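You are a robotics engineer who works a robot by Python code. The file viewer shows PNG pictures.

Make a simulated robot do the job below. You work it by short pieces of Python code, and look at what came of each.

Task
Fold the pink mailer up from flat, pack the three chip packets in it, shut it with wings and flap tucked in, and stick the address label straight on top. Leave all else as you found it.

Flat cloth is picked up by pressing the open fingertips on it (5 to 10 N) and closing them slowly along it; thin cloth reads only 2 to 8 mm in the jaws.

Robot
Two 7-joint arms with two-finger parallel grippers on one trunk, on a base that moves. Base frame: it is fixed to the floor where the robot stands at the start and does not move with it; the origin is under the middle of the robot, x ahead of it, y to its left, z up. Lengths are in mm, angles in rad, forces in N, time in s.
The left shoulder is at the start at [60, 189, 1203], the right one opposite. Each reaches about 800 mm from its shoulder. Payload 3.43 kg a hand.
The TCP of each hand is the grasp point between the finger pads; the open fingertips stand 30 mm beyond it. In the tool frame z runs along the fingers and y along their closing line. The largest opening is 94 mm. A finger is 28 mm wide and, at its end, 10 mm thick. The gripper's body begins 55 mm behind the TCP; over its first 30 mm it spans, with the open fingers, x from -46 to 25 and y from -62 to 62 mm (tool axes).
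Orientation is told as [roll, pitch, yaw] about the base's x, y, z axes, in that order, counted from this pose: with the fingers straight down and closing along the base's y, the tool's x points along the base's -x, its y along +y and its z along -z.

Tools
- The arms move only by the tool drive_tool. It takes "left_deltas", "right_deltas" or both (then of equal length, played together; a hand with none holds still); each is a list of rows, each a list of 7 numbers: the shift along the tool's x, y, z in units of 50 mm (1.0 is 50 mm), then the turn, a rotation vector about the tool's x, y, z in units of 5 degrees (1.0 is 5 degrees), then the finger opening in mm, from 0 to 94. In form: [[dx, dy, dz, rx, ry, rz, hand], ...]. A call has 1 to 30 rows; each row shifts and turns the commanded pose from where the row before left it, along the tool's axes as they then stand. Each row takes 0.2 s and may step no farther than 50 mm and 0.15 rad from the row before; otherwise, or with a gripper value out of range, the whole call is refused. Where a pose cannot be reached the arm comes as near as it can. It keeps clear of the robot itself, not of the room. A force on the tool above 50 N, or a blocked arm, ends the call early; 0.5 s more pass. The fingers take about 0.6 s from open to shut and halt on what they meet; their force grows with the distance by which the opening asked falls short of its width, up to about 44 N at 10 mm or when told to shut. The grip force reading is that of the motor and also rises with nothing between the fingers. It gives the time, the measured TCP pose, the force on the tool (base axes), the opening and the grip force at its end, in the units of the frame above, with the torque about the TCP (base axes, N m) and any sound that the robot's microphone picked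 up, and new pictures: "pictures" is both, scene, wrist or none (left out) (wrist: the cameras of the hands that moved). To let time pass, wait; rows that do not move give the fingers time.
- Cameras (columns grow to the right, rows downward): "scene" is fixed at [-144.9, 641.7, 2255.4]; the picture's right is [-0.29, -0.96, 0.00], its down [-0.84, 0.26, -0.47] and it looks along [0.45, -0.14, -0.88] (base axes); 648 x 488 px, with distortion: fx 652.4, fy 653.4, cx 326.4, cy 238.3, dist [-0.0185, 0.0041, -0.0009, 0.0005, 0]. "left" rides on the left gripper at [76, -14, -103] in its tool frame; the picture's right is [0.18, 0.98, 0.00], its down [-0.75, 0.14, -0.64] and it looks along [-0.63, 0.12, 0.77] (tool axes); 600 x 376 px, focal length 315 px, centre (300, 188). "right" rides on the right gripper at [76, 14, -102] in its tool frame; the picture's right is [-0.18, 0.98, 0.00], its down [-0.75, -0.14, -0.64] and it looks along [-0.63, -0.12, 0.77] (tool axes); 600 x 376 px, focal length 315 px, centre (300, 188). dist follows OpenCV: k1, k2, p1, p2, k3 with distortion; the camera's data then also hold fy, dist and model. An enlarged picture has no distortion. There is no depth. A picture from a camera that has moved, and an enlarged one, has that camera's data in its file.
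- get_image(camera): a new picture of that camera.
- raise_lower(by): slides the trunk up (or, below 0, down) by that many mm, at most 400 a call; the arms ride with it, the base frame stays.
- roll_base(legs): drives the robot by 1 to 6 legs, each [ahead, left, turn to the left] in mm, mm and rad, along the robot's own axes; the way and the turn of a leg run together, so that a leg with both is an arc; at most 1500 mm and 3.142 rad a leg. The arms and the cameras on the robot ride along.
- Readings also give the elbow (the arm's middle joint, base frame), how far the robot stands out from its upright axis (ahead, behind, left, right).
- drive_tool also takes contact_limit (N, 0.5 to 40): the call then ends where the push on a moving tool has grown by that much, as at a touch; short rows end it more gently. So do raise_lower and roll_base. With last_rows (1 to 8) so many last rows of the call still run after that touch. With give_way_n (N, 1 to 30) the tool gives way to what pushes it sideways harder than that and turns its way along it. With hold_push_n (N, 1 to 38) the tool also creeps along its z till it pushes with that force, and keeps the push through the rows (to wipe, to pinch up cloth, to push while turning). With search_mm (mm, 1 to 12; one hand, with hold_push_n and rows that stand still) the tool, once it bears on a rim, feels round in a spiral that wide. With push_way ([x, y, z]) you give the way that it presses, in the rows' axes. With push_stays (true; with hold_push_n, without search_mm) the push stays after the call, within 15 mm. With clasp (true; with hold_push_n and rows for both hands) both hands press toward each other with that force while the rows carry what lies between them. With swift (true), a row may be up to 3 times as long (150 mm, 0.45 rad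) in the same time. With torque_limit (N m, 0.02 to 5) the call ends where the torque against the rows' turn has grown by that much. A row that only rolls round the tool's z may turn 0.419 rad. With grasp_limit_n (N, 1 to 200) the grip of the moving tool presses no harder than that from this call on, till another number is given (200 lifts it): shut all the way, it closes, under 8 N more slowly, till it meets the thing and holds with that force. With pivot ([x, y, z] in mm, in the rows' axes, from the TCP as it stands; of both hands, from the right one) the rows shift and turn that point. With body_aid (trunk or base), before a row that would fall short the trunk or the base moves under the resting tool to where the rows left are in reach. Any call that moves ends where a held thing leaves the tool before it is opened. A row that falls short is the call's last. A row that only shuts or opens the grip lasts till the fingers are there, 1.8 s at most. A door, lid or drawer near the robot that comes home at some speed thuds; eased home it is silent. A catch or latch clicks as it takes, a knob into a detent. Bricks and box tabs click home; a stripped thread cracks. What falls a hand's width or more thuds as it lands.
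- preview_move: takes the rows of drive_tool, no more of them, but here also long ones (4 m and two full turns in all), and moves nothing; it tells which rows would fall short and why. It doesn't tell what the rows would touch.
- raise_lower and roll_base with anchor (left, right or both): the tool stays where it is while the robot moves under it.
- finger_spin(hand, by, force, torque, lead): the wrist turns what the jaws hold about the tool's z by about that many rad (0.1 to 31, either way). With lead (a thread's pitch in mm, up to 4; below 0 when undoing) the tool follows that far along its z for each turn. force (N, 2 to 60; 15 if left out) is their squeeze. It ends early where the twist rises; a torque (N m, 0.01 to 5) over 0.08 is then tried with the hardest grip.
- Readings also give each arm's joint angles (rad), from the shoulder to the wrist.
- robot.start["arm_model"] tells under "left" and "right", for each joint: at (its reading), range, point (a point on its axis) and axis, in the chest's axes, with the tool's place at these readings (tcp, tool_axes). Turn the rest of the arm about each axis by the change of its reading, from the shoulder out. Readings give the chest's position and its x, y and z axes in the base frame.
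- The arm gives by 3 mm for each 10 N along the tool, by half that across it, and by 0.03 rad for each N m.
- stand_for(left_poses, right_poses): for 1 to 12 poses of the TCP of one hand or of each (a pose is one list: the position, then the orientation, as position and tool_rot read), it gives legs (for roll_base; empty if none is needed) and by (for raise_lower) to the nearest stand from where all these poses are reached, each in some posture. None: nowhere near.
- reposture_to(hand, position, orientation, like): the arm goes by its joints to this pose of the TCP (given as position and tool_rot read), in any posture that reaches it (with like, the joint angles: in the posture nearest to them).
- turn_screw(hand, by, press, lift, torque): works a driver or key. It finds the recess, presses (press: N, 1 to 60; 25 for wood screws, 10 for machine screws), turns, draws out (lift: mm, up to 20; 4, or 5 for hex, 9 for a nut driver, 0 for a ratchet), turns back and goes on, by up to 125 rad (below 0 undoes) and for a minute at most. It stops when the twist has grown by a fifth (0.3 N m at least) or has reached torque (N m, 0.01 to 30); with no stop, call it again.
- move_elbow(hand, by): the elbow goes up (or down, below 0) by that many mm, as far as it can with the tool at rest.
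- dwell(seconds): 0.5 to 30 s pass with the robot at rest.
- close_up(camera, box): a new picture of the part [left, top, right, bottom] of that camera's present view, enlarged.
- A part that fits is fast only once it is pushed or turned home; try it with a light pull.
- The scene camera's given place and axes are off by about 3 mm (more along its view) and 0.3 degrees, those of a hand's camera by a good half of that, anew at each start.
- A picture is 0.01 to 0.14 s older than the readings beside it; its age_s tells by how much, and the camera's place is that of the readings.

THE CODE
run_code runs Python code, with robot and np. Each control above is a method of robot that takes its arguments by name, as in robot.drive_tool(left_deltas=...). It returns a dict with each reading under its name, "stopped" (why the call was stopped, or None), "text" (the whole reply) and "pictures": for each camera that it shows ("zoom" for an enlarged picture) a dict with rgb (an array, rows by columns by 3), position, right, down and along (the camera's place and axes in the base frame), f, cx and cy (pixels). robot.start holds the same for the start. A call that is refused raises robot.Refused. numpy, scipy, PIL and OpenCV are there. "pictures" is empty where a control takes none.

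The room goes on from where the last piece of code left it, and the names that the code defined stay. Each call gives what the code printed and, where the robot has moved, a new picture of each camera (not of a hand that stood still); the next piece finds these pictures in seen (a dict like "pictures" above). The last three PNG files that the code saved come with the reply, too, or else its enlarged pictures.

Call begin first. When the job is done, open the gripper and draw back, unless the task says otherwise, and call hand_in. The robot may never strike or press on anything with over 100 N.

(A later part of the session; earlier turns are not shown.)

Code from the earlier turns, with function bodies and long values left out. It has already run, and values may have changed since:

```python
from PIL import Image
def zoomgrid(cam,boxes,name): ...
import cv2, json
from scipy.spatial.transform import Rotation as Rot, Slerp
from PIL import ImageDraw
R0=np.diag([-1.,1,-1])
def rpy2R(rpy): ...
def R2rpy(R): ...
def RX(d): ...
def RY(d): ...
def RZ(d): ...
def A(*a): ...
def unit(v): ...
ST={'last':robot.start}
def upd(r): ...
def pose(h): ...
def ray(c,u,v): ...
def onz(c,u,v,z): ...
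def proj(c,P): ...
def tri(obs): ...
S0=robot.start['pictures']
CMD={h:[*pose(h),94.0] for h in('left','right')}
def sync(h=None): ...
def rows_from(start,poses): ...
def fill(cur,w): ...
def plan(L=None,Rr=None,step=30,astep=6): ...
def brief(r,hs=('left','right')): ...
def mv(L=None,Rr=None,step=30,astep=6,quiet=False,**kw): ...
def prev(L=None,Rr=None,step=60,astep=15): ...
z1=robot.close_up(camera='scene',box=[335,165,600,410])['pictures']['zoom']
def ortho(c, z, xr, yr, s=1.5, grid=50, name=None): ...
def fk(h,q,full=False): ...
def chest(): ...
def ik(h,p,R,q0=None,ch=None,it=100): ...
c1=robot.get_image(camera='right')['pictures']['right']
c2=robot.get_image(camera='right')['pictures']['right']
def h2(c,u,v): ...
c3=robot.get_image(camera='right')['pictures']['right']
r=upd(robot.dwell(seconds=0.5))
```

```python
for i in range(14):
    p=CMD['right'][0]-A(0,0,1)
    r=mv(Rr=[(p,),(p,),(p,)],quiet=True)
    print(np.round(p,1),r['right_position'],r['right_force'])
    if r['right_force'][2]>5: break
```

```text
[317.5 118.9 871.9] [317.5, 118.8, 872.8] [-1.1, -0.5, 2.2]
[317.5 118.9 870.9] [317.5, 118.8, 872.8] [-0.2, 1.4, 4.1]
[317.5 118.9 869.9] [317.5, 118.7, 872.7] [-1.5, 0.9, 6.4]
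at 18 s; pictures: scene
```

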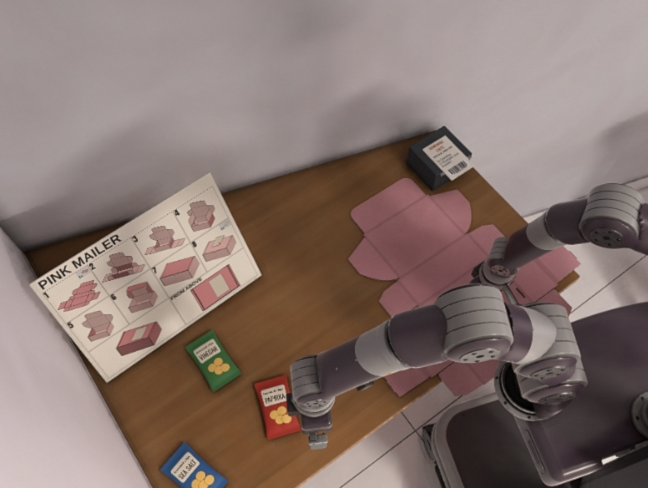

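```python
c4=robot.get_image(camera='right')['pictures']['right']
def slots(c,show=None):
    g=c['rgb'].astype(int); dark=((g[...,0]<85)&(g[...,0]>g[...,2]+8)).astype(np.uint8)
    n,lab,st,cen=cv2.connectedComponentsWithStats(dark)
    return [(np.round(cen[i],1),st[i,4]) for i in range(1,n) if 15<st[i,4]<1500 and cen[i][1]<260]
for c in(c1,c2,c3,c4): print(slots(c))
Image.fromarray(np.hstack([c3['rgb'],c4['rgb']])).save('a.png')
print(tri([h2(c1,526,217),(c4,80,92)]),tri([h2(c2,739,248),(c4,80,92)]))
print(tri([h2(c1,557,344),(c4,161,214)]),tri([h2(c2,748,370),(c4,161,214)]))
print(tri([h2(c2,1125,314),(c4,540,160)]))
for z in(834,838,843):
    print(z,onz(c4,80,92,z),onz(c4,161,214,z),onz(c4,540,160,z),onz(*h2(c1,526,217),z),onz(*h2(c1,557,344),z),onz(*h2(c2,1125,314),z))
```

```text
[(array([564.4,  10.8]), np.int32(723)), (array([469.1,  70.8]), np.int32(97)), (array([262.3, 108.1]), np.int32(86)), (array([278. , 172.1]), np.int32(50)), (array([294. , 228.1]), np.int32(318)), (array([140.5, 250.5]), np.int32(32)), (array([112.2, 256.1]), np.int32(207))]
[(array([355.7,   2.6]), np.int32(117)), (array([596. ,  48.6]), np.int32(21)), (array([579.2,  87.4]), np.int32(102)), (array([296.4, 101.2]), np.int32(17)), (array([368.9, 124. ]), np.int32(75)), (array([562.1, 156.8]), np.int32(48)), (array([373.8, 184.8]), np.int32(53)), (array([346.1, 223.6]), np.int32(224)), (array([189.8, 248.4]), np.int32(80)), (array([137.1, 254. ]), np.int32(1002))]
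[(array([9.3, 1.8]), np.int32(76)), (array([559.1,  10.9]), np.int32(208)), (array([99.7, 75.3]), np.int32(475)), (array([519.8, 140.3]), np.int32(259)), (array([170.5, 193. ]), np.int32(180)), (array([386.2, 241.5]), np.int32(44))]
[(array([590.9,  17.8]), np.int32(305)), (array([5.4, 6.6]), np.int32(95)), (array([78.9, 91.7]), np.int32(553)), (array([322.8, 123.7]), np.int32(50)), (array([539.4, 159.7]), np.int32(281)), (array([160.8, 214.4]), np.int32(192)), (array([533.2, 208.4]), np.int32(16)), (array([474.1, 233.1]), np.int32(67)), (array([387.5, 242.9]), np.int32(82))]
(array([312.284,  18.9  , 838.853]), [0.4, 0.4]) (array([313.101,  17.763, 837.269]), [0.4, 0.4])
(array([386.745,  42.854, 838.147]), [0.4, 0.4]) (array([388.464,  41.859, 836.467]), [0.2, 0.2])
(array([322.325, 249.097, 834.515]), [0.5, 0.5])
834 [314.342  15.608 834.   ] [390.797  40.621 834.   ] [322.642 250.287 834.   ] [314.163  18.479 834.   ] [389.194  42.955 834.   ] [322.544 248.932 834.   ]
838 [312.281  18.248 838.   ] [386.551  42.547 838.   ] [320.344 246.221 838.   ] [312.962  18.944 838.   ] [387.112  43.133 838.   ] [321.231 245.256 838.   ]
843 [309.704  21.547 843.   ] [381.244  44.953 843.   ] [317.471 241.14  843.   ] [311.461  19.526 843.   ] [384.509  43.355 843.   ] [319.59  240.662 843.   ]
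at 18 s; pictures: a.png
```

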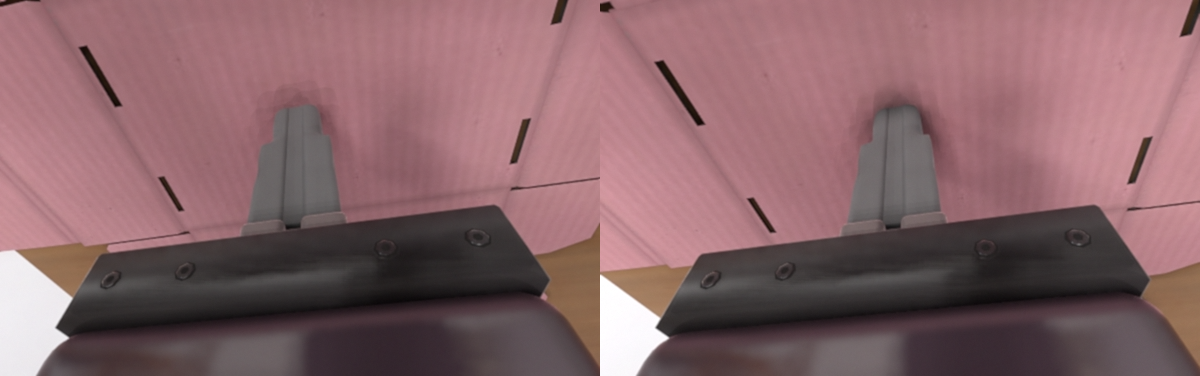

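```python
import time
VIEWS=[]
def snap(h):
    r=robot.get_image(camera=h); c=r['pictures'][h]; c=dict(c); c['h']=h; c['tcp']=pose(h); return c
for tg in [(A(320,118,940),RZ(18)@R0),(A(330,110,960),RZ(-30)@R0),(A(330,90,960),RZ(70)@R0),(A(340,110,960),RZ(108)@RY(10)@R0),(A(340,125,980),RZ(18)@RY(20)@R0),(A(290,110,930),RZ(18)@RY(-15)@R0)]:
    r=mv(Rr=[tg,tg,tg]); VIEWS.append(snap('right'))
ims=[v['rgb'] for v in VIEWS]
Image.fromarray(np.vstack([np.hstack(ims[i:i+2]) for i in(0,2,4)])).save('a.png')
print(r.keys())
```

```text
t=19.4 stop=None
  right: p=[321.3, 117.7, 941.4] rpy=[ 0.1  0.  18. ] err=[ 1.3 -0.3  1.4] 0.1deg F=[0.0, -0.7, 0.0] w=0.0 g=30.2
  TEXT: right joints allow a turn about the tool's z of: [2.443, -3.491]
t=21.5 stop=None
  right: p=[332.1, 109.5, 961.0] rpy=[ -0.2   0.  -30. ] err=[ 2.1 -0.5  1. ] 0.2deg F=[0.0, -0.3, -0.4] w=0.0 g=29.7
  TEXT: right joints allow a turn about the tool's z of: [1.571, -4.363]
t=25.4 stop=None
  right: p=[331.6, 89.3, 959.8] rpy=[ 0.3  0.1 69.7] err=[ 1.6 -0.7 -0.2] 0.5deg F=[-1.4, -0.2, -0.9] w=0.0 g=29.8
  TEXT: right joints allow a turn about the tool's z of: [3.316, -2.443]
t=27.3 stop=None
  right: p=[340.4, 108.8, 960.4] rpy=[  0.3  10.1 107.9] err=[ 0.4 -1.2  0.4] 0.4deg F=[0.7, 0.4, -0.4] w=0.0 g=30.1
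  TEXT: right joints allow a turn about the tool's z of: [3.84, -2.094]
t=31.2 stop=None
  right: p=[335.9, 115.8, 973.2] rpy=[ 1.2 18.7 30.9] err=[-4.1 -9.2 -6.8] 12.7deg F=[-0.5, 0.2, -0.4] w=0.0 g=30.4
  TEXT: right joints allow a turn about the tool's z of: [0.0, 0.0]
t=33.2 stop=None
  right: p=[291.1, 93.0, 922.6] rpy=[  1.3 -16.4  30. ] err=[  1.1 -17.   -7.4] 12.5deg F=[-0.7, 0.5, 0.9] w=0.0 g=30.1
  TEXT: right joints allow a turn about the tool's z of: [2.269, -6.109]
dict_keys(['stopped', 'text', 't', 'left_position', 'left_tool_rot', 'left_force', 'left_mean force', 'left_moment', 'left_width', 'left_grip_force', 'left_joint angles', 'left_elbow', 'right_position', 'right_tool_rot', 'right_force', 'right_mean force', 'right_moment', 'right_width', 'right_grip_force', 'right_joint angles', 'right_elbow', "right joints allow a turn about the tool's z of", 'trunk travel left (down, up)', 'robot x, y, heading', 'stands out', 'chest position', 'chest axes', 'pictures'])
at 33 s; pictures: scene, right, a.png
```

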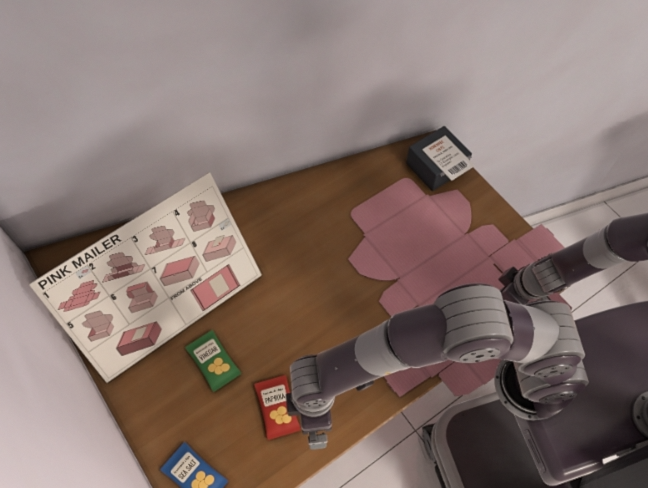

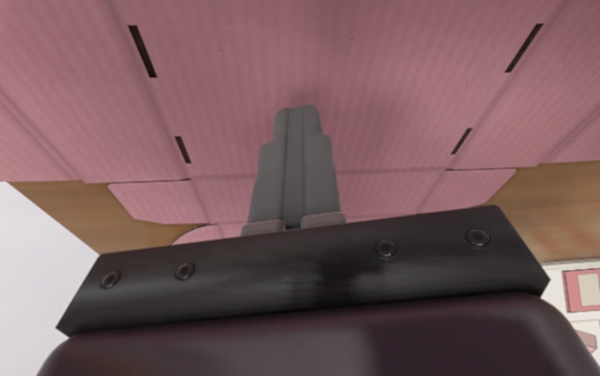

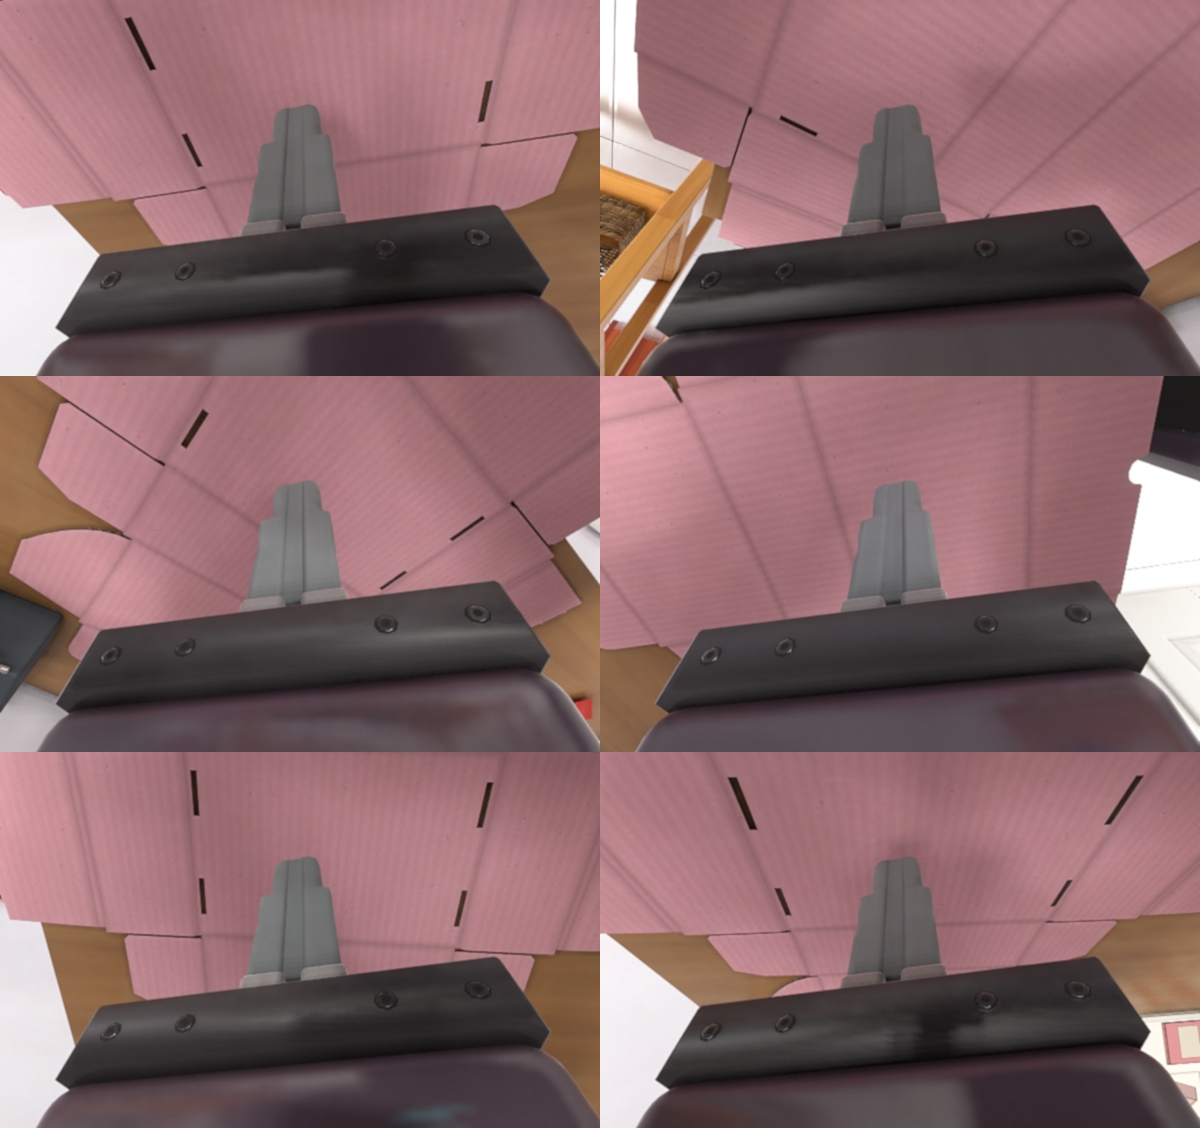

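```python
class Short(Exception): pass
def mv(L=None,Rr=None,step=30,astep=6,quiet=False,check=True,**kw):
    out=plan(L,Rr,step,astep); n=len(next(iter(out.values())))
    for i in range(0,n,30):
        args={h+'_deltas':rows_from(CMD[h],out[h][i:i+30]) for h in out}
        if check:
            t=robot.preview_move(**args)['text']
            if 'every row is in reach' not in t: print('PREVIEW chunk',i,'of',n,':',t); raise Short()
        r=upd(robot.drive_tool(**args,**kw))
        for h in out: CMD[h]=list(out[h][i:i+30][-1])
        bad=r['stopped'] or 'out of reach' in r['text']
        if bad: break
    if not quiet or bad: brief(r,tuple(out))
    if bad:
        for h in out: sync(h)
    return r
def brief(r,hs=('left','right')):
    s=f"t={r['t']} stop={r['stopped']}"
    for h in hs:
        e=np.array(r[h+'_position'])-CMD[h][0]; ea=np.degrees(Rot.from_matrix(CMD[h][1].T@rpy2R(r[h+'_tool_rot'])).magnitude())
        s+=f"\n  {h}: p={r[h+'_position']} err={np.round(e,1)} {ea:.1f}deg F={r.get(h+'_mean force',r[h+'_force'])} w={r[h+'_width']} g={r[h+'_grip_force']} q={np.round(r[h+'_joint angles'],2)}"
    known=('t:','left_','right_','trunk','robot x','stands','chest','left joints allow','right joints allow','stopped in')
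    ex=[l for l in r['text'].split('\n') if not l.startswith(known)]
    if ex: s+='\n  TEXT: '+' | '.join(ex)
    print(s)
sync()
mv(Rr=[(A(290,60,1000),RZ(18)@R0),(A(300,-200,1050),R0)])
for tg in [(A(250,420,1020),RZ(40)@R0,0),(A(290,130,980),RZ(10)@R0),(A(310,120,920),RZ(10)@R0),(A(330,130,950),RZ(-25)@R0),(A(320,140,950),RZ(-70)@R0)]:
    r=mv(L=[tg,tg,tg]); VIEWS.append(snap('left'))
ims=[v['rgb'] for v in VIEWS[-4:]]
Image.fromarray(np.vstack([np.hstack(ims[i:i+2]) for i in(0,2)])).save('a.png')
```

```text
t=36.2 stop=None
  right: p=[300.0, -200.5, 1050.9] err=[ 0.  -0.5  0.9] 0.4deg F=[0.3, 0.0, 0.2] w=0.0 g=29.8 q=[ 0.06  0.11  0.3   2.37  0.02  0.36 -0.08]
t=38.2 stop=None
  left: p=[251.0, 420.0, 1022.0] err=[1. 0. 2.] 0.2deg F=[0.42, -0.48, -0.21] w=0.0 g=34.1 q=[ 0.88  0.18  0.53  2.02  0.    0.41 -0.18]
t=41.4 stop=None
  left: p=[293.4, 131.9, 981.1] err=[3.4 1.9 1.1] 0.2deg F=[-0.07, -0.18, -0.34] w=0.0 g=33.8 q=[-0.24  0.15  0.66  2.17 -0.01  0.15  0.43]
t=42.6 stop=None
  left: p=[311.4, 122.6, 921.1] err=[1.4 2.6 1.1] 0.2deg F=[0.05, -0.82, -0.57] w=0.0 g=34.2 q=[-0.26  0.36  0.75  1.99 -0.04  0.04  0.47]
t=44.3 stop=None
  left: p=[334.2, 131.4, 952.5] err=[4.2 1.4 2.5] 0.3deg F=[0.44, 0.44, -0.29] w=0.0 g=33.9 q=[-0.21  0.3   0.67  2.    0.02  0.18 -0.24]
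t=46.5 stop=None
  left: p=[322.5, 141.3, 950.6] err=[2.5 1.3 0.6] 0.2deg F=[-0.11, -0.3, -0.07] w=0.0 g=33.8 q=[-0.18  0.28  0.69  2.04  0.    0.14 -1.04]
at 47 s; pictures: scene, right, left, a.png
```

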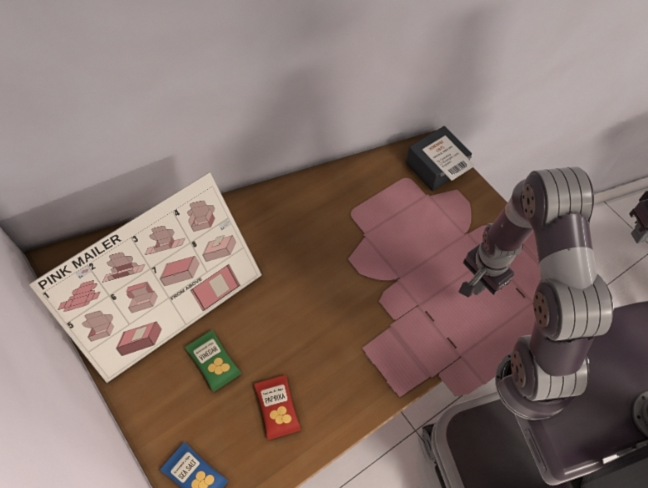

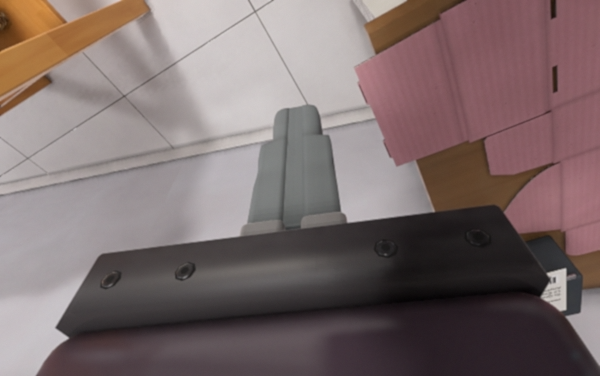

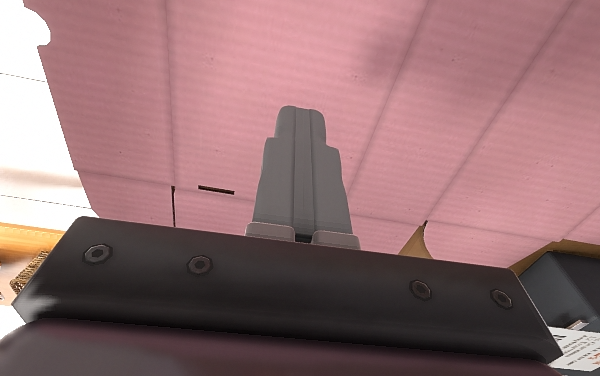

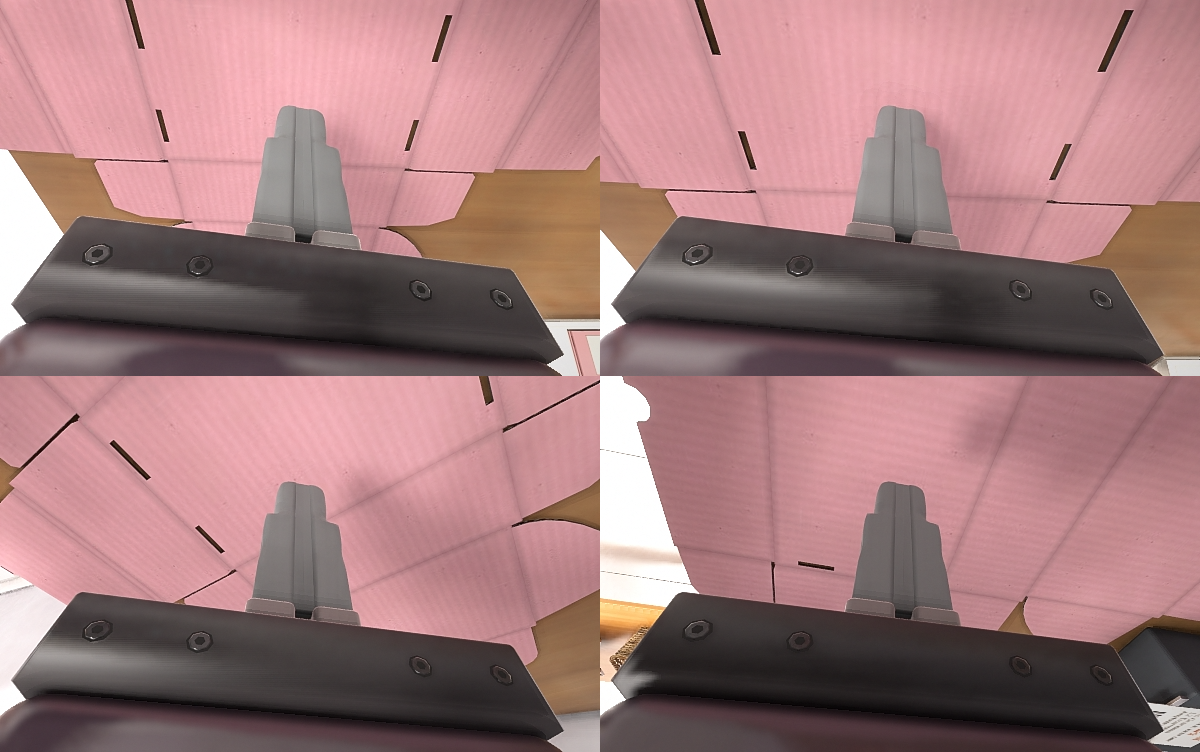

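```python
from scipy.optimize import least_squares
for c in (c1,c2,c3,c4): c['h']='right'
SL0=np.array([[312.5,18.5,838],[387.5,42.5,838],[246,221,838],[321,246,838]])
def findslot(c,P,rad=14):
    uv=proj(c,P)[0]; g=c['rgb'].astype(int); dark=((g[...,0]<100)&(g[...,0]>g[...,2]+6)).astype(np.uint8)
    n,lab,st,cen=cv2.connectedComponentsWithStats(dark)
    best=None
    for i in range(1,n):
        x,y,w,h,a=st[i]
        if a<20 or a>900 or x==0 or y==0 or x+w>=c['rgb'].shape[1] or y>215: continue
        d=np.linalg.norm(cen[i]-uv)
        if d<rad and (best is None or d<best[0]): best=(d,cen[i])
    return None if best is None else best[1]
OBS=[]
for k,c in enumerate([c1,c2,c3,c4]+VIEWS):
    for j,P in enumerate(SL0):
        uv=findslot(c,P)
        if uv is not None: OBS.append((c,j,uv)); print(k,c['h'],j,np.round(uv-proj(c,P)[0],1))
def corr(c,x):
    M=np.array([c['right'],c['down'],c['along']]).T
    d=dict(c); d['position']=np.array(c['position'])+M@x[:3]; M2=M@Rot.from_rotvec(np.radians(x[3:6])).as_matrix()
    d['right'],d['down'],d['along']=M2.T; return d
def slotP(x):
    cx,cy,th,a,b,z=x;u=A(np.cos(th),np.sin(th),0);v=A(-np.sin(th),np.cos(th),0);C=A(cx,cy,z)
    return np.array([C-a*u-b*v,C+a*u-b*v,C-a*u+b*v,C+a*u+b*v])
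def res(x,zp=None):
    P=slotP(x[:6]);out=[]
    for c,j,uv in OBS:
        xx=x[6:12] if c['h']=='left' else x[12:18]
        out+=list((proj(corr(c,xx),P[j])[0]-uv)/1.5)
    out+=list(x[6:18]/np.tile([1.7,1.7,2,.2,.2,.2],2))
    if zp: out.append((x[5]-zp)/.3)
    return np.array(out)
x0=np.r_[317,132,.32,39,107,838,np.zeros(12)]
for zp in(None,842):
    s=least_squares(res,x0,args=(zp,));print(s.x[:6],np.degrees(s.x[2]),s.x[6:12],s.x[12:],np.sqrt(np.mean(s.fun[:2*len(OBS)]**2))*1.5)
```

```text
0 right 0 [-0.2  0.3]
0 right 1 [ 0.1 -0.5]
0 right 2 [ 0.2 -0.6]
1 right 0 [-1.2  0.6]
1 right 1 [-0.6  0.4]
1 right 2 [-0.5  0.2]
1 right 3 [-0.9 -0.2]
2 right 0 [-2.6 -1.6]
2 right 1 [-1.1 -1. ]
2 right 3 [ 0.6 -1.8]
3 right 0 [-1.8 -0.7]
3 right 1 [-0.5 -0.7]
3 right 3 [ 0.7 -1.5]
4 right 0 [-1.1  0.2]
4 right 1 [-0.2 -0.1]
4 right 3 [-0.6 -0.4]
5 right 0 [-1.5 -1.3]
6 right 1 [ 0.6 -0.3]
6 right 2 [0.5 0.4]
6 right 3 [0.2 0. ]
8 right 0 [-0.8 -1.9]
8 right 1 [-0.1 -1.6]
8 right 2 [ 0.9 -2.3]
8 right 3 [ 0.2 -2.1]
9 right 0 [1.8 1.8]
9 right 1 [1.9 1.1]
9 right 2 [1.8 1.6]
9 right 3 [0.7 1.1]
11 left 1 [-4.7  3.1]
11 left 2 [1.1 0.5]
11 left 3 [0.2 2.3]
12 left 1 [-5.4  2.5]
12 left 2 [ 6.4 -1.9]
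12 left 3 [3.3 1.7]
13 left 0 [-7.2  1.8]
13 left 1 [-3.8  2.3]
14 left 0 [-2.3  3.5]
14 left 1 [-0.7 12.9]
[315.72  130.991   0.319  39.259 106.645 841.762] 18.300146618431494 [ 0.4   -0.746  3.021  0.219  0.03   0.021] [-0.865  1.95  -2.592  0.089  0.106 -0.122] 1.1902438970268068
[315.728 130.985   0.319  39.243 106.599 841.979] 18.30373984126322 [ 0.4   -0.653  2.954  0.215  0.03   0.02 ] [-0.871  2.085 -2.664  0.093  0.109 -0.124] 1.1891075654835623
at 47 s; pictures: none, as the robot has not moved
```

```python
OBS=OBS[:-1]
s=least_squares(res,x0,args=(841.8,),loss='soft_l1');print(s.x, np.sqrt(np.mean(s.fun[:2*len(OBS)]**2))*1.5)
CAL={'left':s.x[6:12],'right':s.x[12:18],'scene':np.zeros(6)}
TH=float(np.degrees(s.x[2])); TR=RZ(TH); TO=A(s.x[0],s.x[1],840.0); SLP=slotP(s.x[:6])
def W(p): return TO+np.array(p,float)@TR.T
def T(p): return (np.array(p,float)-TO)@TR
def camT(c,h):
    d=corr(c,CAL[h]); d['position']=T(d['position'])
    for k in('right','down','along'): d[k]=TR.T@d[k]
    return d
zs=robot.close_up(camera='scene',box=[400,270,540,375])['pictures']['zoom']
def cen_near(c,P,rad=12):
    uv=proj(c,P)[0];x,y=int(uv[0]),int(uv[1]);g=c['rgb'].astype(int)
    dark=((g[...,0]<70)&(g[...,0]>g[...,2]+4)).astype(np.uint8);n,lab,st,cen=cv2.connectedComponentsWithStats(dark)
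    k=[i for i in range(1,n) if 10<st[i,4]<600];i=min(k,key=lambda i:np.linalg.norm(cen[i]-uv));return cen[i],cen[i]-uv
SO=[]
for c,js in((zs,(0,2,3)),(z1,(0,1))):
    for j in js:
        uv,d=cen_near(c,SLP[j]);print(j,uv,d*652/c['f']);SO.append((c,j,uv))
s2=least_squares(lambda x:np.r_[np.concatenate([(proj(corr(c,x),SLP[j])[0]-uv)*652/c['f']/.2 for c,j,uv in SO]),x/np.array([3,3,5,.3,.3,.3])],np.zeros(6));print(s2.x,s2.fun)
CAL['scene']=s2.x
zz=robot.close_up(camera='scene',box=[335,165,600,410])['pictures']['zoom']
ortho(camT(zz,'scene'),3,(-190,420),(-320,320),s=1.6,name='a.png')
ortho(camT(z1,'scene'),3,(-190,420),(-320,320),s=1.6,name='b.png')
ortho(camT(c2,'right'),3,(-180,120),(-320,150),s=2.5,name='c.png',grid=20)
```

```text
[315.91  131.946   0.32   39.218 106.707 841.795   1.022  -0.453   2.773
   0.073   0.076   0.055  -0.133   2.272  -2.398   0.084   0.133  -0.126] 0.6447330195906147
0 [556.045 105.746] [-1.503  3.878]
2 [238.193 336.586] [-1.472  3.9  ]
3 [136.105 214.303] [-1.459  3.747]
0 [427.747 253.253] [-1.735  3.782]
1 [382.823 204.548] [-1.717  3.665]
[-0.069 -1.194 -0.262  0.289  0.136 -0.001] [-0.568 -0.519 -0.164 -0.335 -0.308  0.312  0.59  -0.039  0.468  0.536
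 -0.023 -0.398 -0.052  0.963  0.455 -0.004]
at 47 s; pictures: a.png, b.png, c.png
```

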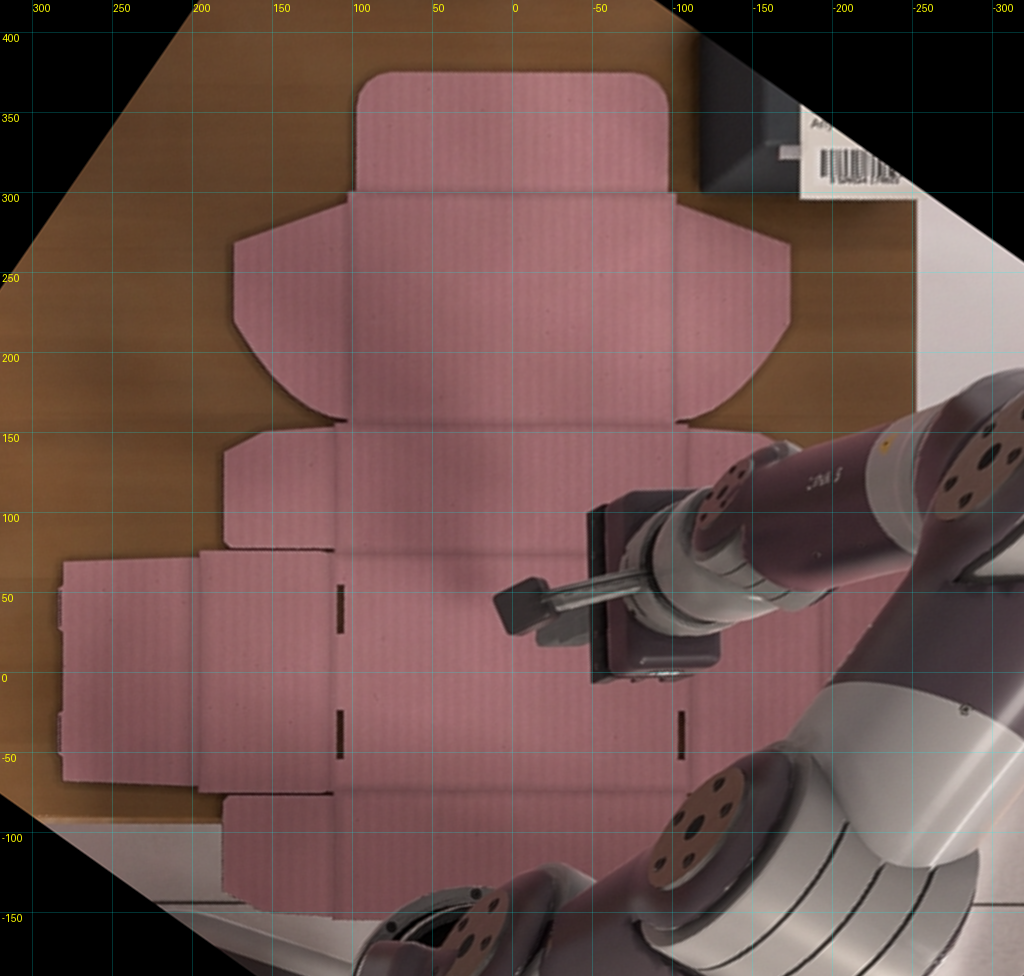

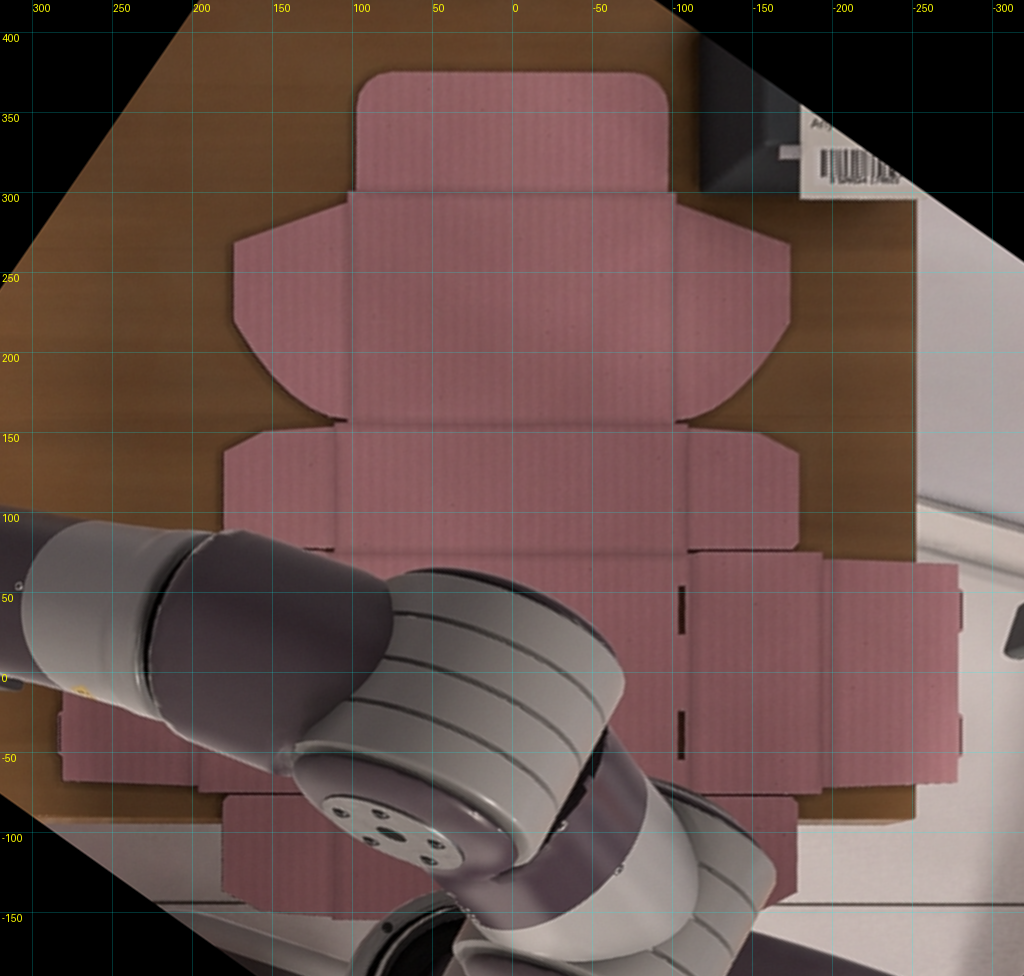

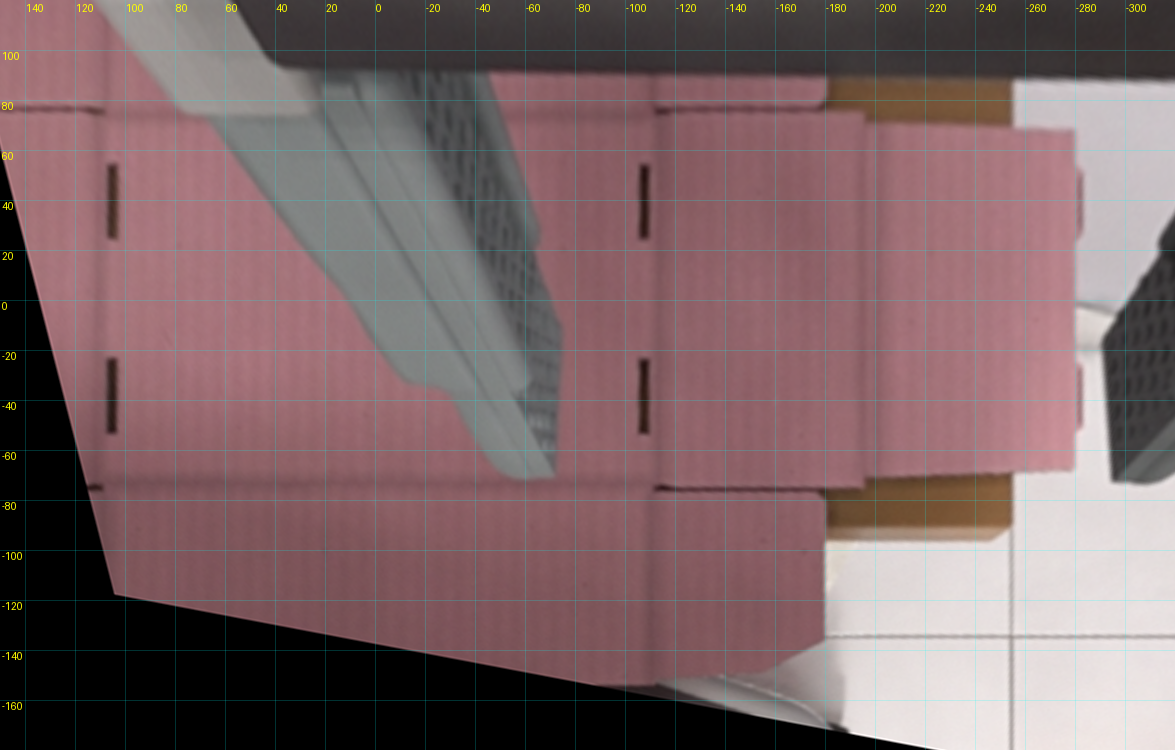

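```python
def blend(hs=('left','right'),k=.6):
    for h in hs:
        p,R=pose(h); CMD[h][0]=CMD[h][0]+k*(p-CMD[h][0]); CMD[h][1]=CMD[h][1]@Rot.from_rotvec(k*Rot.from_matrix(CMD[h][1].T@R).as_rotvec()).as_matrix()
blend()
mv(L=[(A(320,200,1050),R0),(A(250,420,1060),RZ(50)@R0),(A(80,500,1060),RZ(120)@R0),(A(20,500,1060),RZ(190)@RY(-15)@R0)])
ca=snap('left')
mv(L=[(A(20,500,1060),RZ(225)@RY(-10)@R0)])
cb=snap('left')
Image.fromarray(np.hstack([ca['rgb'],cb['rgb']])[::-1,::-1]).save('a.png')
# finger outline in tool frame from the right camera
def camTool(c,h):
    p,R=c['tcp'];d=corr(c,CAL[h]);d['position']=R.T@(d['position']-p)
    for k in('right','down','along'):d[k]=R.T@d[k]
    return d
ct=camTool(VIEWS[0],'right')
for uv in[(276,111),(316,106),(273,141),(321,134),(261,146),(331,137),(247,222),(340,213),(242,226),(346,214),(100,254),(497,206)]:
    o,d=ray(ct,*uv);print(uv,o+d*(14-o[0])/d[0])
```

```text
t=57.0 stop=None
  left: p=[19.7, 499.6, 1060.5] err=[-0.3 -0.4  0.5] 0.6deg F=[0.3, -0.3, -0.9] w=0.0 g=34.0 q=[ 1.54  0.12  0.54  1.91 -0.4   0.68  2.12]
t=58.6 stop=None
  left: p=[19.8, 499.6, 1060.2] err=[-0.2 -0.4  0.2] 0.3deg F=[0.0, 0.2, 0.1] w=0.0 g=33.8 q=[ 1.62  0.15  0.53  1.85 -0.18  0.74  2.46]
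(276, 111) [14.    -8.613 27.801]
(316, 106) [14.     9.619 25.993]
(273, 141) [14.    -8.248  1.996]
(321, 134) [14.    10.603  1.517]
(261, 146) [ 14.    -12.847  -0.305]
(331, 137) [14.    14.191 -1.774]
(247, 222) [ 14.    -13.018 -40.697]
(340, 213) [ 14.     13.667 -41.891]
(242, 226) [ 14.    -14.315 -42.044]
(346, 214) [ 14.     15.241 -42.566]
(100, 254) [ 14.    -56.679 -45.997]
(497, 206) [ 14.     52.438 -46.491]
at 59 s; pictures: scene, left, a.png
```

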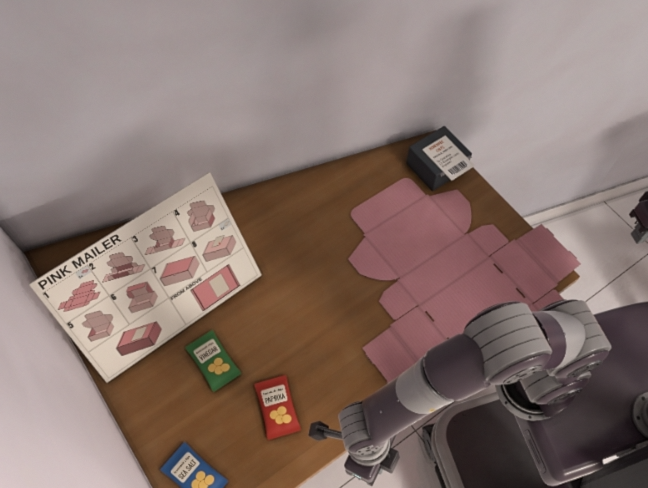

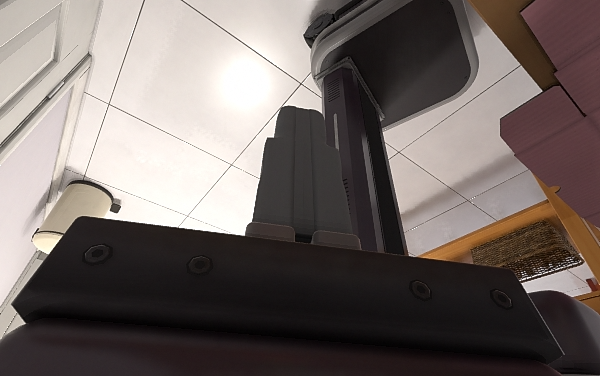

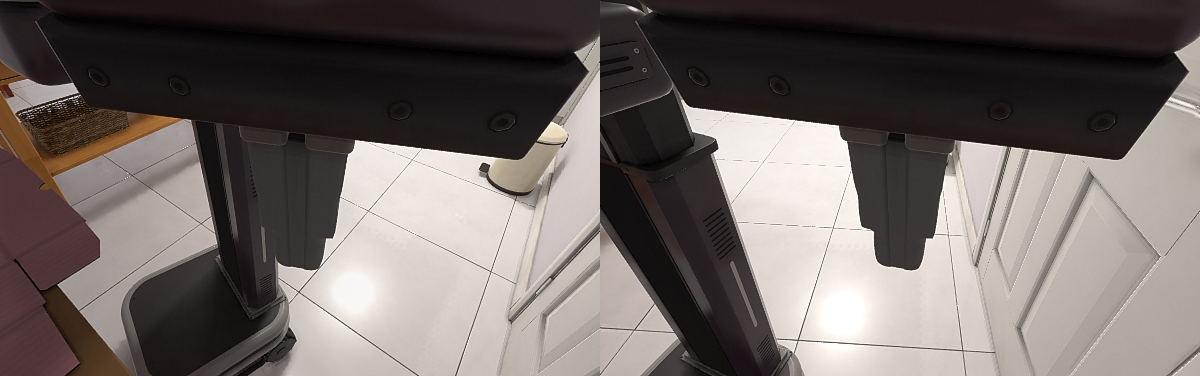

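```python
mv(L=[(A(80,500,1060),RZ(120)@R0),(A(250,420,1060),RZ(50)@R0),(A(320,300,1050),R0)])
def robT():
    x,y,h=ST['last']['robot x, y, heading']; return T(A(x,y,840))[:2],np.degrees(h)-TH
def roll_to(u,v,hd=0,**kw):
    x,y,h=ST['last']['robot x, y, heading']; P=W(A(u,v,0)); d=RZ(-np.degrees(h))@(P-A(x,y,840)); dh=np.radians(TH+hd)-h
    legs=[]
    if np.linalg.norm(d[:2])>3: legs.append([float(d[0]),float(d[1]),0.])
    if abs(dh)>.01: legs.append([0.,0.,float(dh)])
    r=upd(robot.roll_base(legs=legs,**kw)); sync(); print('robot',robT(),r['stopped'],[l for l in r['text'].split('\n') if not l.startswith(('t:','left_','right_','trunk','robot x','stands','chest','left joints allow','right joints allow'))]); return r
print(robT())
r=roll_to(-430,0)
for h in('left','right'): print(T(pose(h)[0]))
```

```text
t=67.4 stop=None
  left: p=[321.6, 300.4, 1050.3] err=[1.6 0.4 0.3] 0.3deg F=[-0.4, 0.2, -0.8] w=0.0 g=33.8 q=[ 0.4   0.03  0.56  2.05  0.    0.5  -0.41]
(array([-342.136,  -24.729]), np.float64(-18.669106045898666))
robot (array([-427.091,    0.565]), np.float64(0.1812054139054169)) None []
[-108.97   300.452  209.4  ]
[-127.142 -201.595  208.7  ]
at 70 s; pictures: scene, right, left
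```

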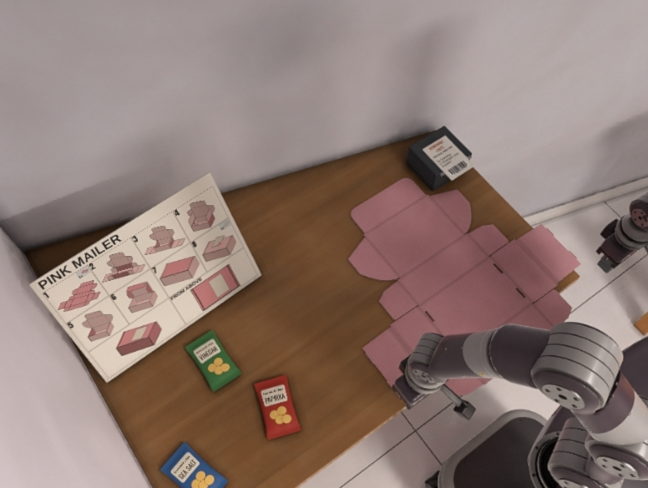

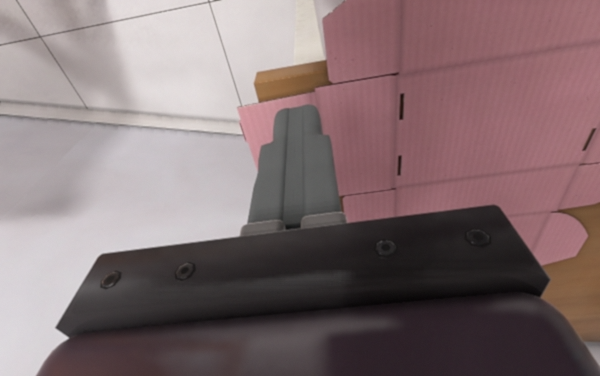

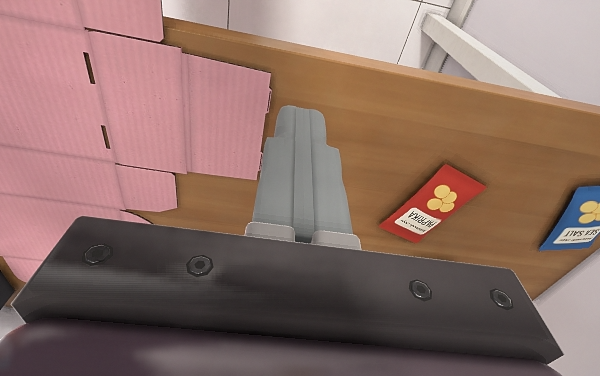

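```python
from matplotlib.path import Path as MPath
```

```text
Traceback (most recent call last):
  File "code19", line 2, in <module>
    from matplotlib.path import Path as MPath
ModuleNotFoundError: No module named 'matplotlib'
at 70 s; pictures: none, as the robot has not moved
```

```python
HZ=1.5
PAN={}
def addp(n,par,poly,hp=None,ax=None): PAN[n]=dict(par=par,poly=np.array([[x,y,HZ] for x,y in poly],float),hp=None if hp is None else A(hp[0],hp[1],HZ),ax=None if ax is None else A(*ax))
addp('base',None,[(-74,-113.5),(74,-113.5),(74,113.5),(-74,113.5)])
addp('F','base',[(-74,-111),(-154,-111),(-154,111),(-74,111)],(-74,0),(0,1,0))
addp('B','base',[(74,-111),(155,-111),(155,111),(74,111)],(74,0),(0,-1,0))
addp('lid','B',[(155,-102),(299,-102),(299,102),(155,102)],(155,0),(0,-1,0))
addp('flap','lid',[(299,-97),(355,-97),(369,-90),(375,-76),(375,76),(369,90),(355,97),(299,97)],(299,0),(0,-1,0))
for S,s in(('L',1),('R',-1)):
    addp('eF'+S,'F',[(-77.5,111*s),(-77.5,181*s),(-137,181*s),(-150,157*s),(-152.5,111*s)],(0,111*s),(s,0,0))
    addp('eB'+S,'B',[(77.5,111*s),(77.5,180*s),(137,180*s),(150,156*s),(153,111*s)],(0,111*s),(s,0,0))
    addp('w'+S,'lid',[(157,102*s),(161,118*s),(172,137*s),(192,157*s),(219,174*s),(268,174*s),(292,102*s)],(0,102*s),(s,0,0))
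    addp('o'+S,'base',[(-75,113.5*s),(-75,195*s),(75,195*s),(75,113.5*s)],(0,113.5*s),(s,0,0))
    addp('s'+S,'o'+S,[(-71,195*s),(-71,202*s),(71,202*s),(71,195*s)],(0,195*s),(s,0,0))
    addp('i'+S,'s'+S,[(-71,202*s),(-68,280*s),(-53,280*s),(-51,283*s),(-27,283*s),(-25,280*s),(25,280*s),(27,283*s),(51,283*s),(53,280*s),(68,280*s),(71,202*s)],(0,202*s),(s,0,0))
for n,p in PAN.items():
    P=p['poly'][:,:2];lo,hi=P.min(0),P.max(0)
    G=np.array([(x,y) for x in np.arange(lo[0],hi[0],6) for y in np.arange(lo[1],hi[1],6)])
    G=G[[cv2.pointPolygonTest(P.astype(np.float32),(float(a),float(b)),False)>0 for a,b in G]] if len(G) else G
    E=np.vstack([np.linspace(P[i],P[(i+1)%len(P)],max(2,int(np.linalg.norm(P[i]-P[(i+1)%len(P)])/3))) for i in range(len(P))])
    p['edge']=np.c_[E,np.full(len(E),HZ)]
    G=np.vstack([G.reshape(-1,2),E]);p['pts']=np.c_[G,np.full(len(G),HZ)]
BX={'u':0.,'v':0.,'yaw':0.}
def frames(st):
    F={}
    for n,p in PAN.items():
        if p['par'] is None: F[n]=(RZ(st.get('yaw',0))@RY(st.get('pitch',0))@RX(st.get('roll',0)),A(st.get('u',0),st.get('v',0),st.get('z',0)))
        else:
            R,t=F[p['par']];Q=Rot.from_rotvec(p['ax']*np.radians(st.get(n,0))).as_matrix()
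            F[n]=(R@Q,t+R@(p['hp']-Q@p['hp']))
    return F
def ppt(st,n,u,v,w=0):
    R,t=frames(st)[n];return R@A(u,v,HZ+w)+t
def overlay(c,st=None,scale=2,name=None,pts=None,flip=False,only=None):
    I=Image.fromarray(c['rgb']).resize((int(c['rgb'].shape[1]*scale),int(c['rgb'].shape[0]*scale)),Image.LANCZOS);d=ImageDraw.Draw(I,'RGBA')
    if st is not None:
        F=frames(st)
        for n,p in PAN.items():
            if only and n not in only: continue
            P=p['edge']@F[n][0].T+F[n][1];ok=(P-c['position'])@c['along']>20
            uv=(proj(c,P)+.5)*scale
            for (a,b),k in zip(uv,ok):
                if k and abs(a)<5e3 and abs(b)<5e3:d.ellipse([a-.8,b-.8,a+.8,b+.8],fill=(0,255,255,220))
    if pts is not None:
        for a,b in (proj(c,pts)+.5)*scale:d.ellipse([a-3,b-3,a+3,b+3],outline=(255,255,0,255))
    if flip:I=I.rotate(180)
    if name:I.save(name)
    return I
def cam(h): return camT(robot.get_image(camera=h)['pictures'][h],h)
def zoomT(P,half=200,h='scene'):
    c=cam(h) if h!='scene' else camT(S0['scene'],'scene');uv=proj(c,P)[0];r=half*c['f']/np.linalg.norm(A(*P)-c['position'])
    H,Wd=c['rgb'].shape[:2];a=Wd/H
    box=[max(0,uv[0]-r*a),max(0,uv[1]-r),min(Wd,uv[0]+r*a),min(H,uv[1]+r)]
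    return camT(robot.close_up(camera=h,box=[int(b) for b in box])['pictures']['zoom'],h)
def gboxes(h,g):
    cy=-14 if h=='left' else 14;B={}
    for s,k in((1,'+'),(-1,'-')):
        for nm,x,y,z in(('tip',14,10,(0,30)),('fing',14,14,(-45,0)),('fbase',20,16,(-55,-45))):
            ys=sorted([s*g/2,s*(g/2+y)]);B[nm+k]=(A(-x,ys[0],z[0]),A(x,ys[1],z[1]))
    B['body']=(A(-46,-62,-85),A(25,62,-55));B['body2']=(A(-46,-55,-125),A(35,55,-85));B['wrist']=(A(-42,-42,-245),A(42,42,-125))
    B['cam']=(A(58,cy-18,-128),A(98,cy+18,-88));B['stalk']=(A(30,cy-12,-150),A(70,cy+12,-112))
    return B
def sdbox(P,lo,hi):
    q=np.maximum(lo-P,P-hi);return np.linalg.norm(np.maximum(q,0),axis=1)+np.minimum(q.max(1),0)
def boxpts(lo,hi,st=10):
    ax=[np.linspace(lo[i],hi[i],max(2,int((hi[i]-lo[i])/st)+1)) for i in range(3)]
    G=np.array(np.meshgrid(*ax)).reshape(3,-1).T;return G[((G==lo)|(G==hi)).any(1)]
OBST={'table':(A(-91,-253,-30),A(600,1000,0)),'disp':(A(299,-230,0),A(430,-115,75))}
def clear(h,w,st,thr=8,other=None):
    p,R,g=w;out={};B=gboxes(h,g)
    if st is not None:
        F=frames(st)
        for n,pn in PAN.items():
            P=(pn['pts']@F[n][0].T+F[n][1]-p)@R
            for b,(lo,hi) in B.items():
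                d=sdbox(P,lo,hi).min()-1.5
                if d<thr:out[b+':'+n]=round(float(d),1)
    for b,(lo,hi) in B.items():
        P=boxpts(lo,hi)@R.T+p
        for o,(l2,h2_) in OBST.items():
            d=sdbox(P,l2,h2_).min()
            if d<thr:out[b+':'+o]=round(float(d),1)
        if other is not None:
            P2=(P-other[0])@other[1]
            for b2,(l2,h2_) in gboxes('left' if h=='right' else 'right',other[2]).items():
                d=sdbox(P2,l2,h2_).min()
                if d<thr+12:out[b+':OTHER_'+b2]=round(float(d),1)
    return out
def ori(z,xh):
    z=unit(z);x=unit(np.array(xh,float)-z*np.dot(xh,z));return np.array([x,np.cross(z,x),z]).T
def tp(tip,R,g=0): return (np.array(tip,float)-30*R[:,2],R,g)
def toW(w):
    w=list(w)+[None]*(3-len(w));return (None if w[0] is None else W(w[0]),None if w[1] is None else TR@w[1],w[2])
def cur(h): return (T(CMD[h][0]),TR.T@CMD[h][1],CMD[h][2])
def meas(h): p,R=pose(h);return (T(p),TR.T@R,ST['last'][h+'_width'])
def lst(x): return None if x is None else ([toW(x)] if isinstance(x,tuple) else [toW(w) for w in x])
def brief(r,hs=('left','right')):
    s=f"t={r['t']} stop={r['stopped']}"
    for h in hs:
        p=np.array(r[h+'_position']);R=rpy2R(r[h+'_tool_rot']);e=(p-CMD[h][0])@TR; ea=np.degrees(Rot.from_matrix(CMD[h][1].T@R).magnitude())
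        s+=f"\n  {h}: tip={np.round(T(p+30*R[:,2]),1)} err={np.round(e,1)} {ea:.1f}deg F={np.round(np.array(r.get(h+'_mean force',r[h+'_force']))@TR,1)} w={r[h+'_width']} q={np.round(r[h+'_joint angles'],2)}"
    known=('t:','left_','right_','trunk','robot x','stands','chest','left joints allow','right joints allow','stopped in')
    ex=[l for l in r['text'].split('\n') if not l.startswith(known)]
    if ex: s+='\n  TEXT: '+' | '.join(ex)
    print(s)
def go(L=None,R=None,**kw): return mv(lst(L),lst(R),**kw)
def pv(L=None,R=None,**kw): return prev(lst(L),lst(R),**kw)
def force(h,r=None):
    r=r or ST['last'];return np.array(r.get(h+'_mean force',r[h+'_force']))@TR
def wait(s=.5): return upd(robot.dwell(seconds=s))
def hcat(ims,name):
    H=max(i.size[1] for i in ims);I=Image.new('RGB',(sum(i.size[0] for i in ims),H));x=0
    for i in ims:I.paste(i,(x,0));x+=i.size[0]
    I.save(name)
ST0=dict(BX)
hcat([overlay(cam('left'),ST0,1.2),overlay(cam('right'),ST0,1.2)],'a.png')
overlay(zoomT((60,0,0),330),ST0,1.5,'b.png')
```

```text
at 70 s; pictures: a.png, b.png
```

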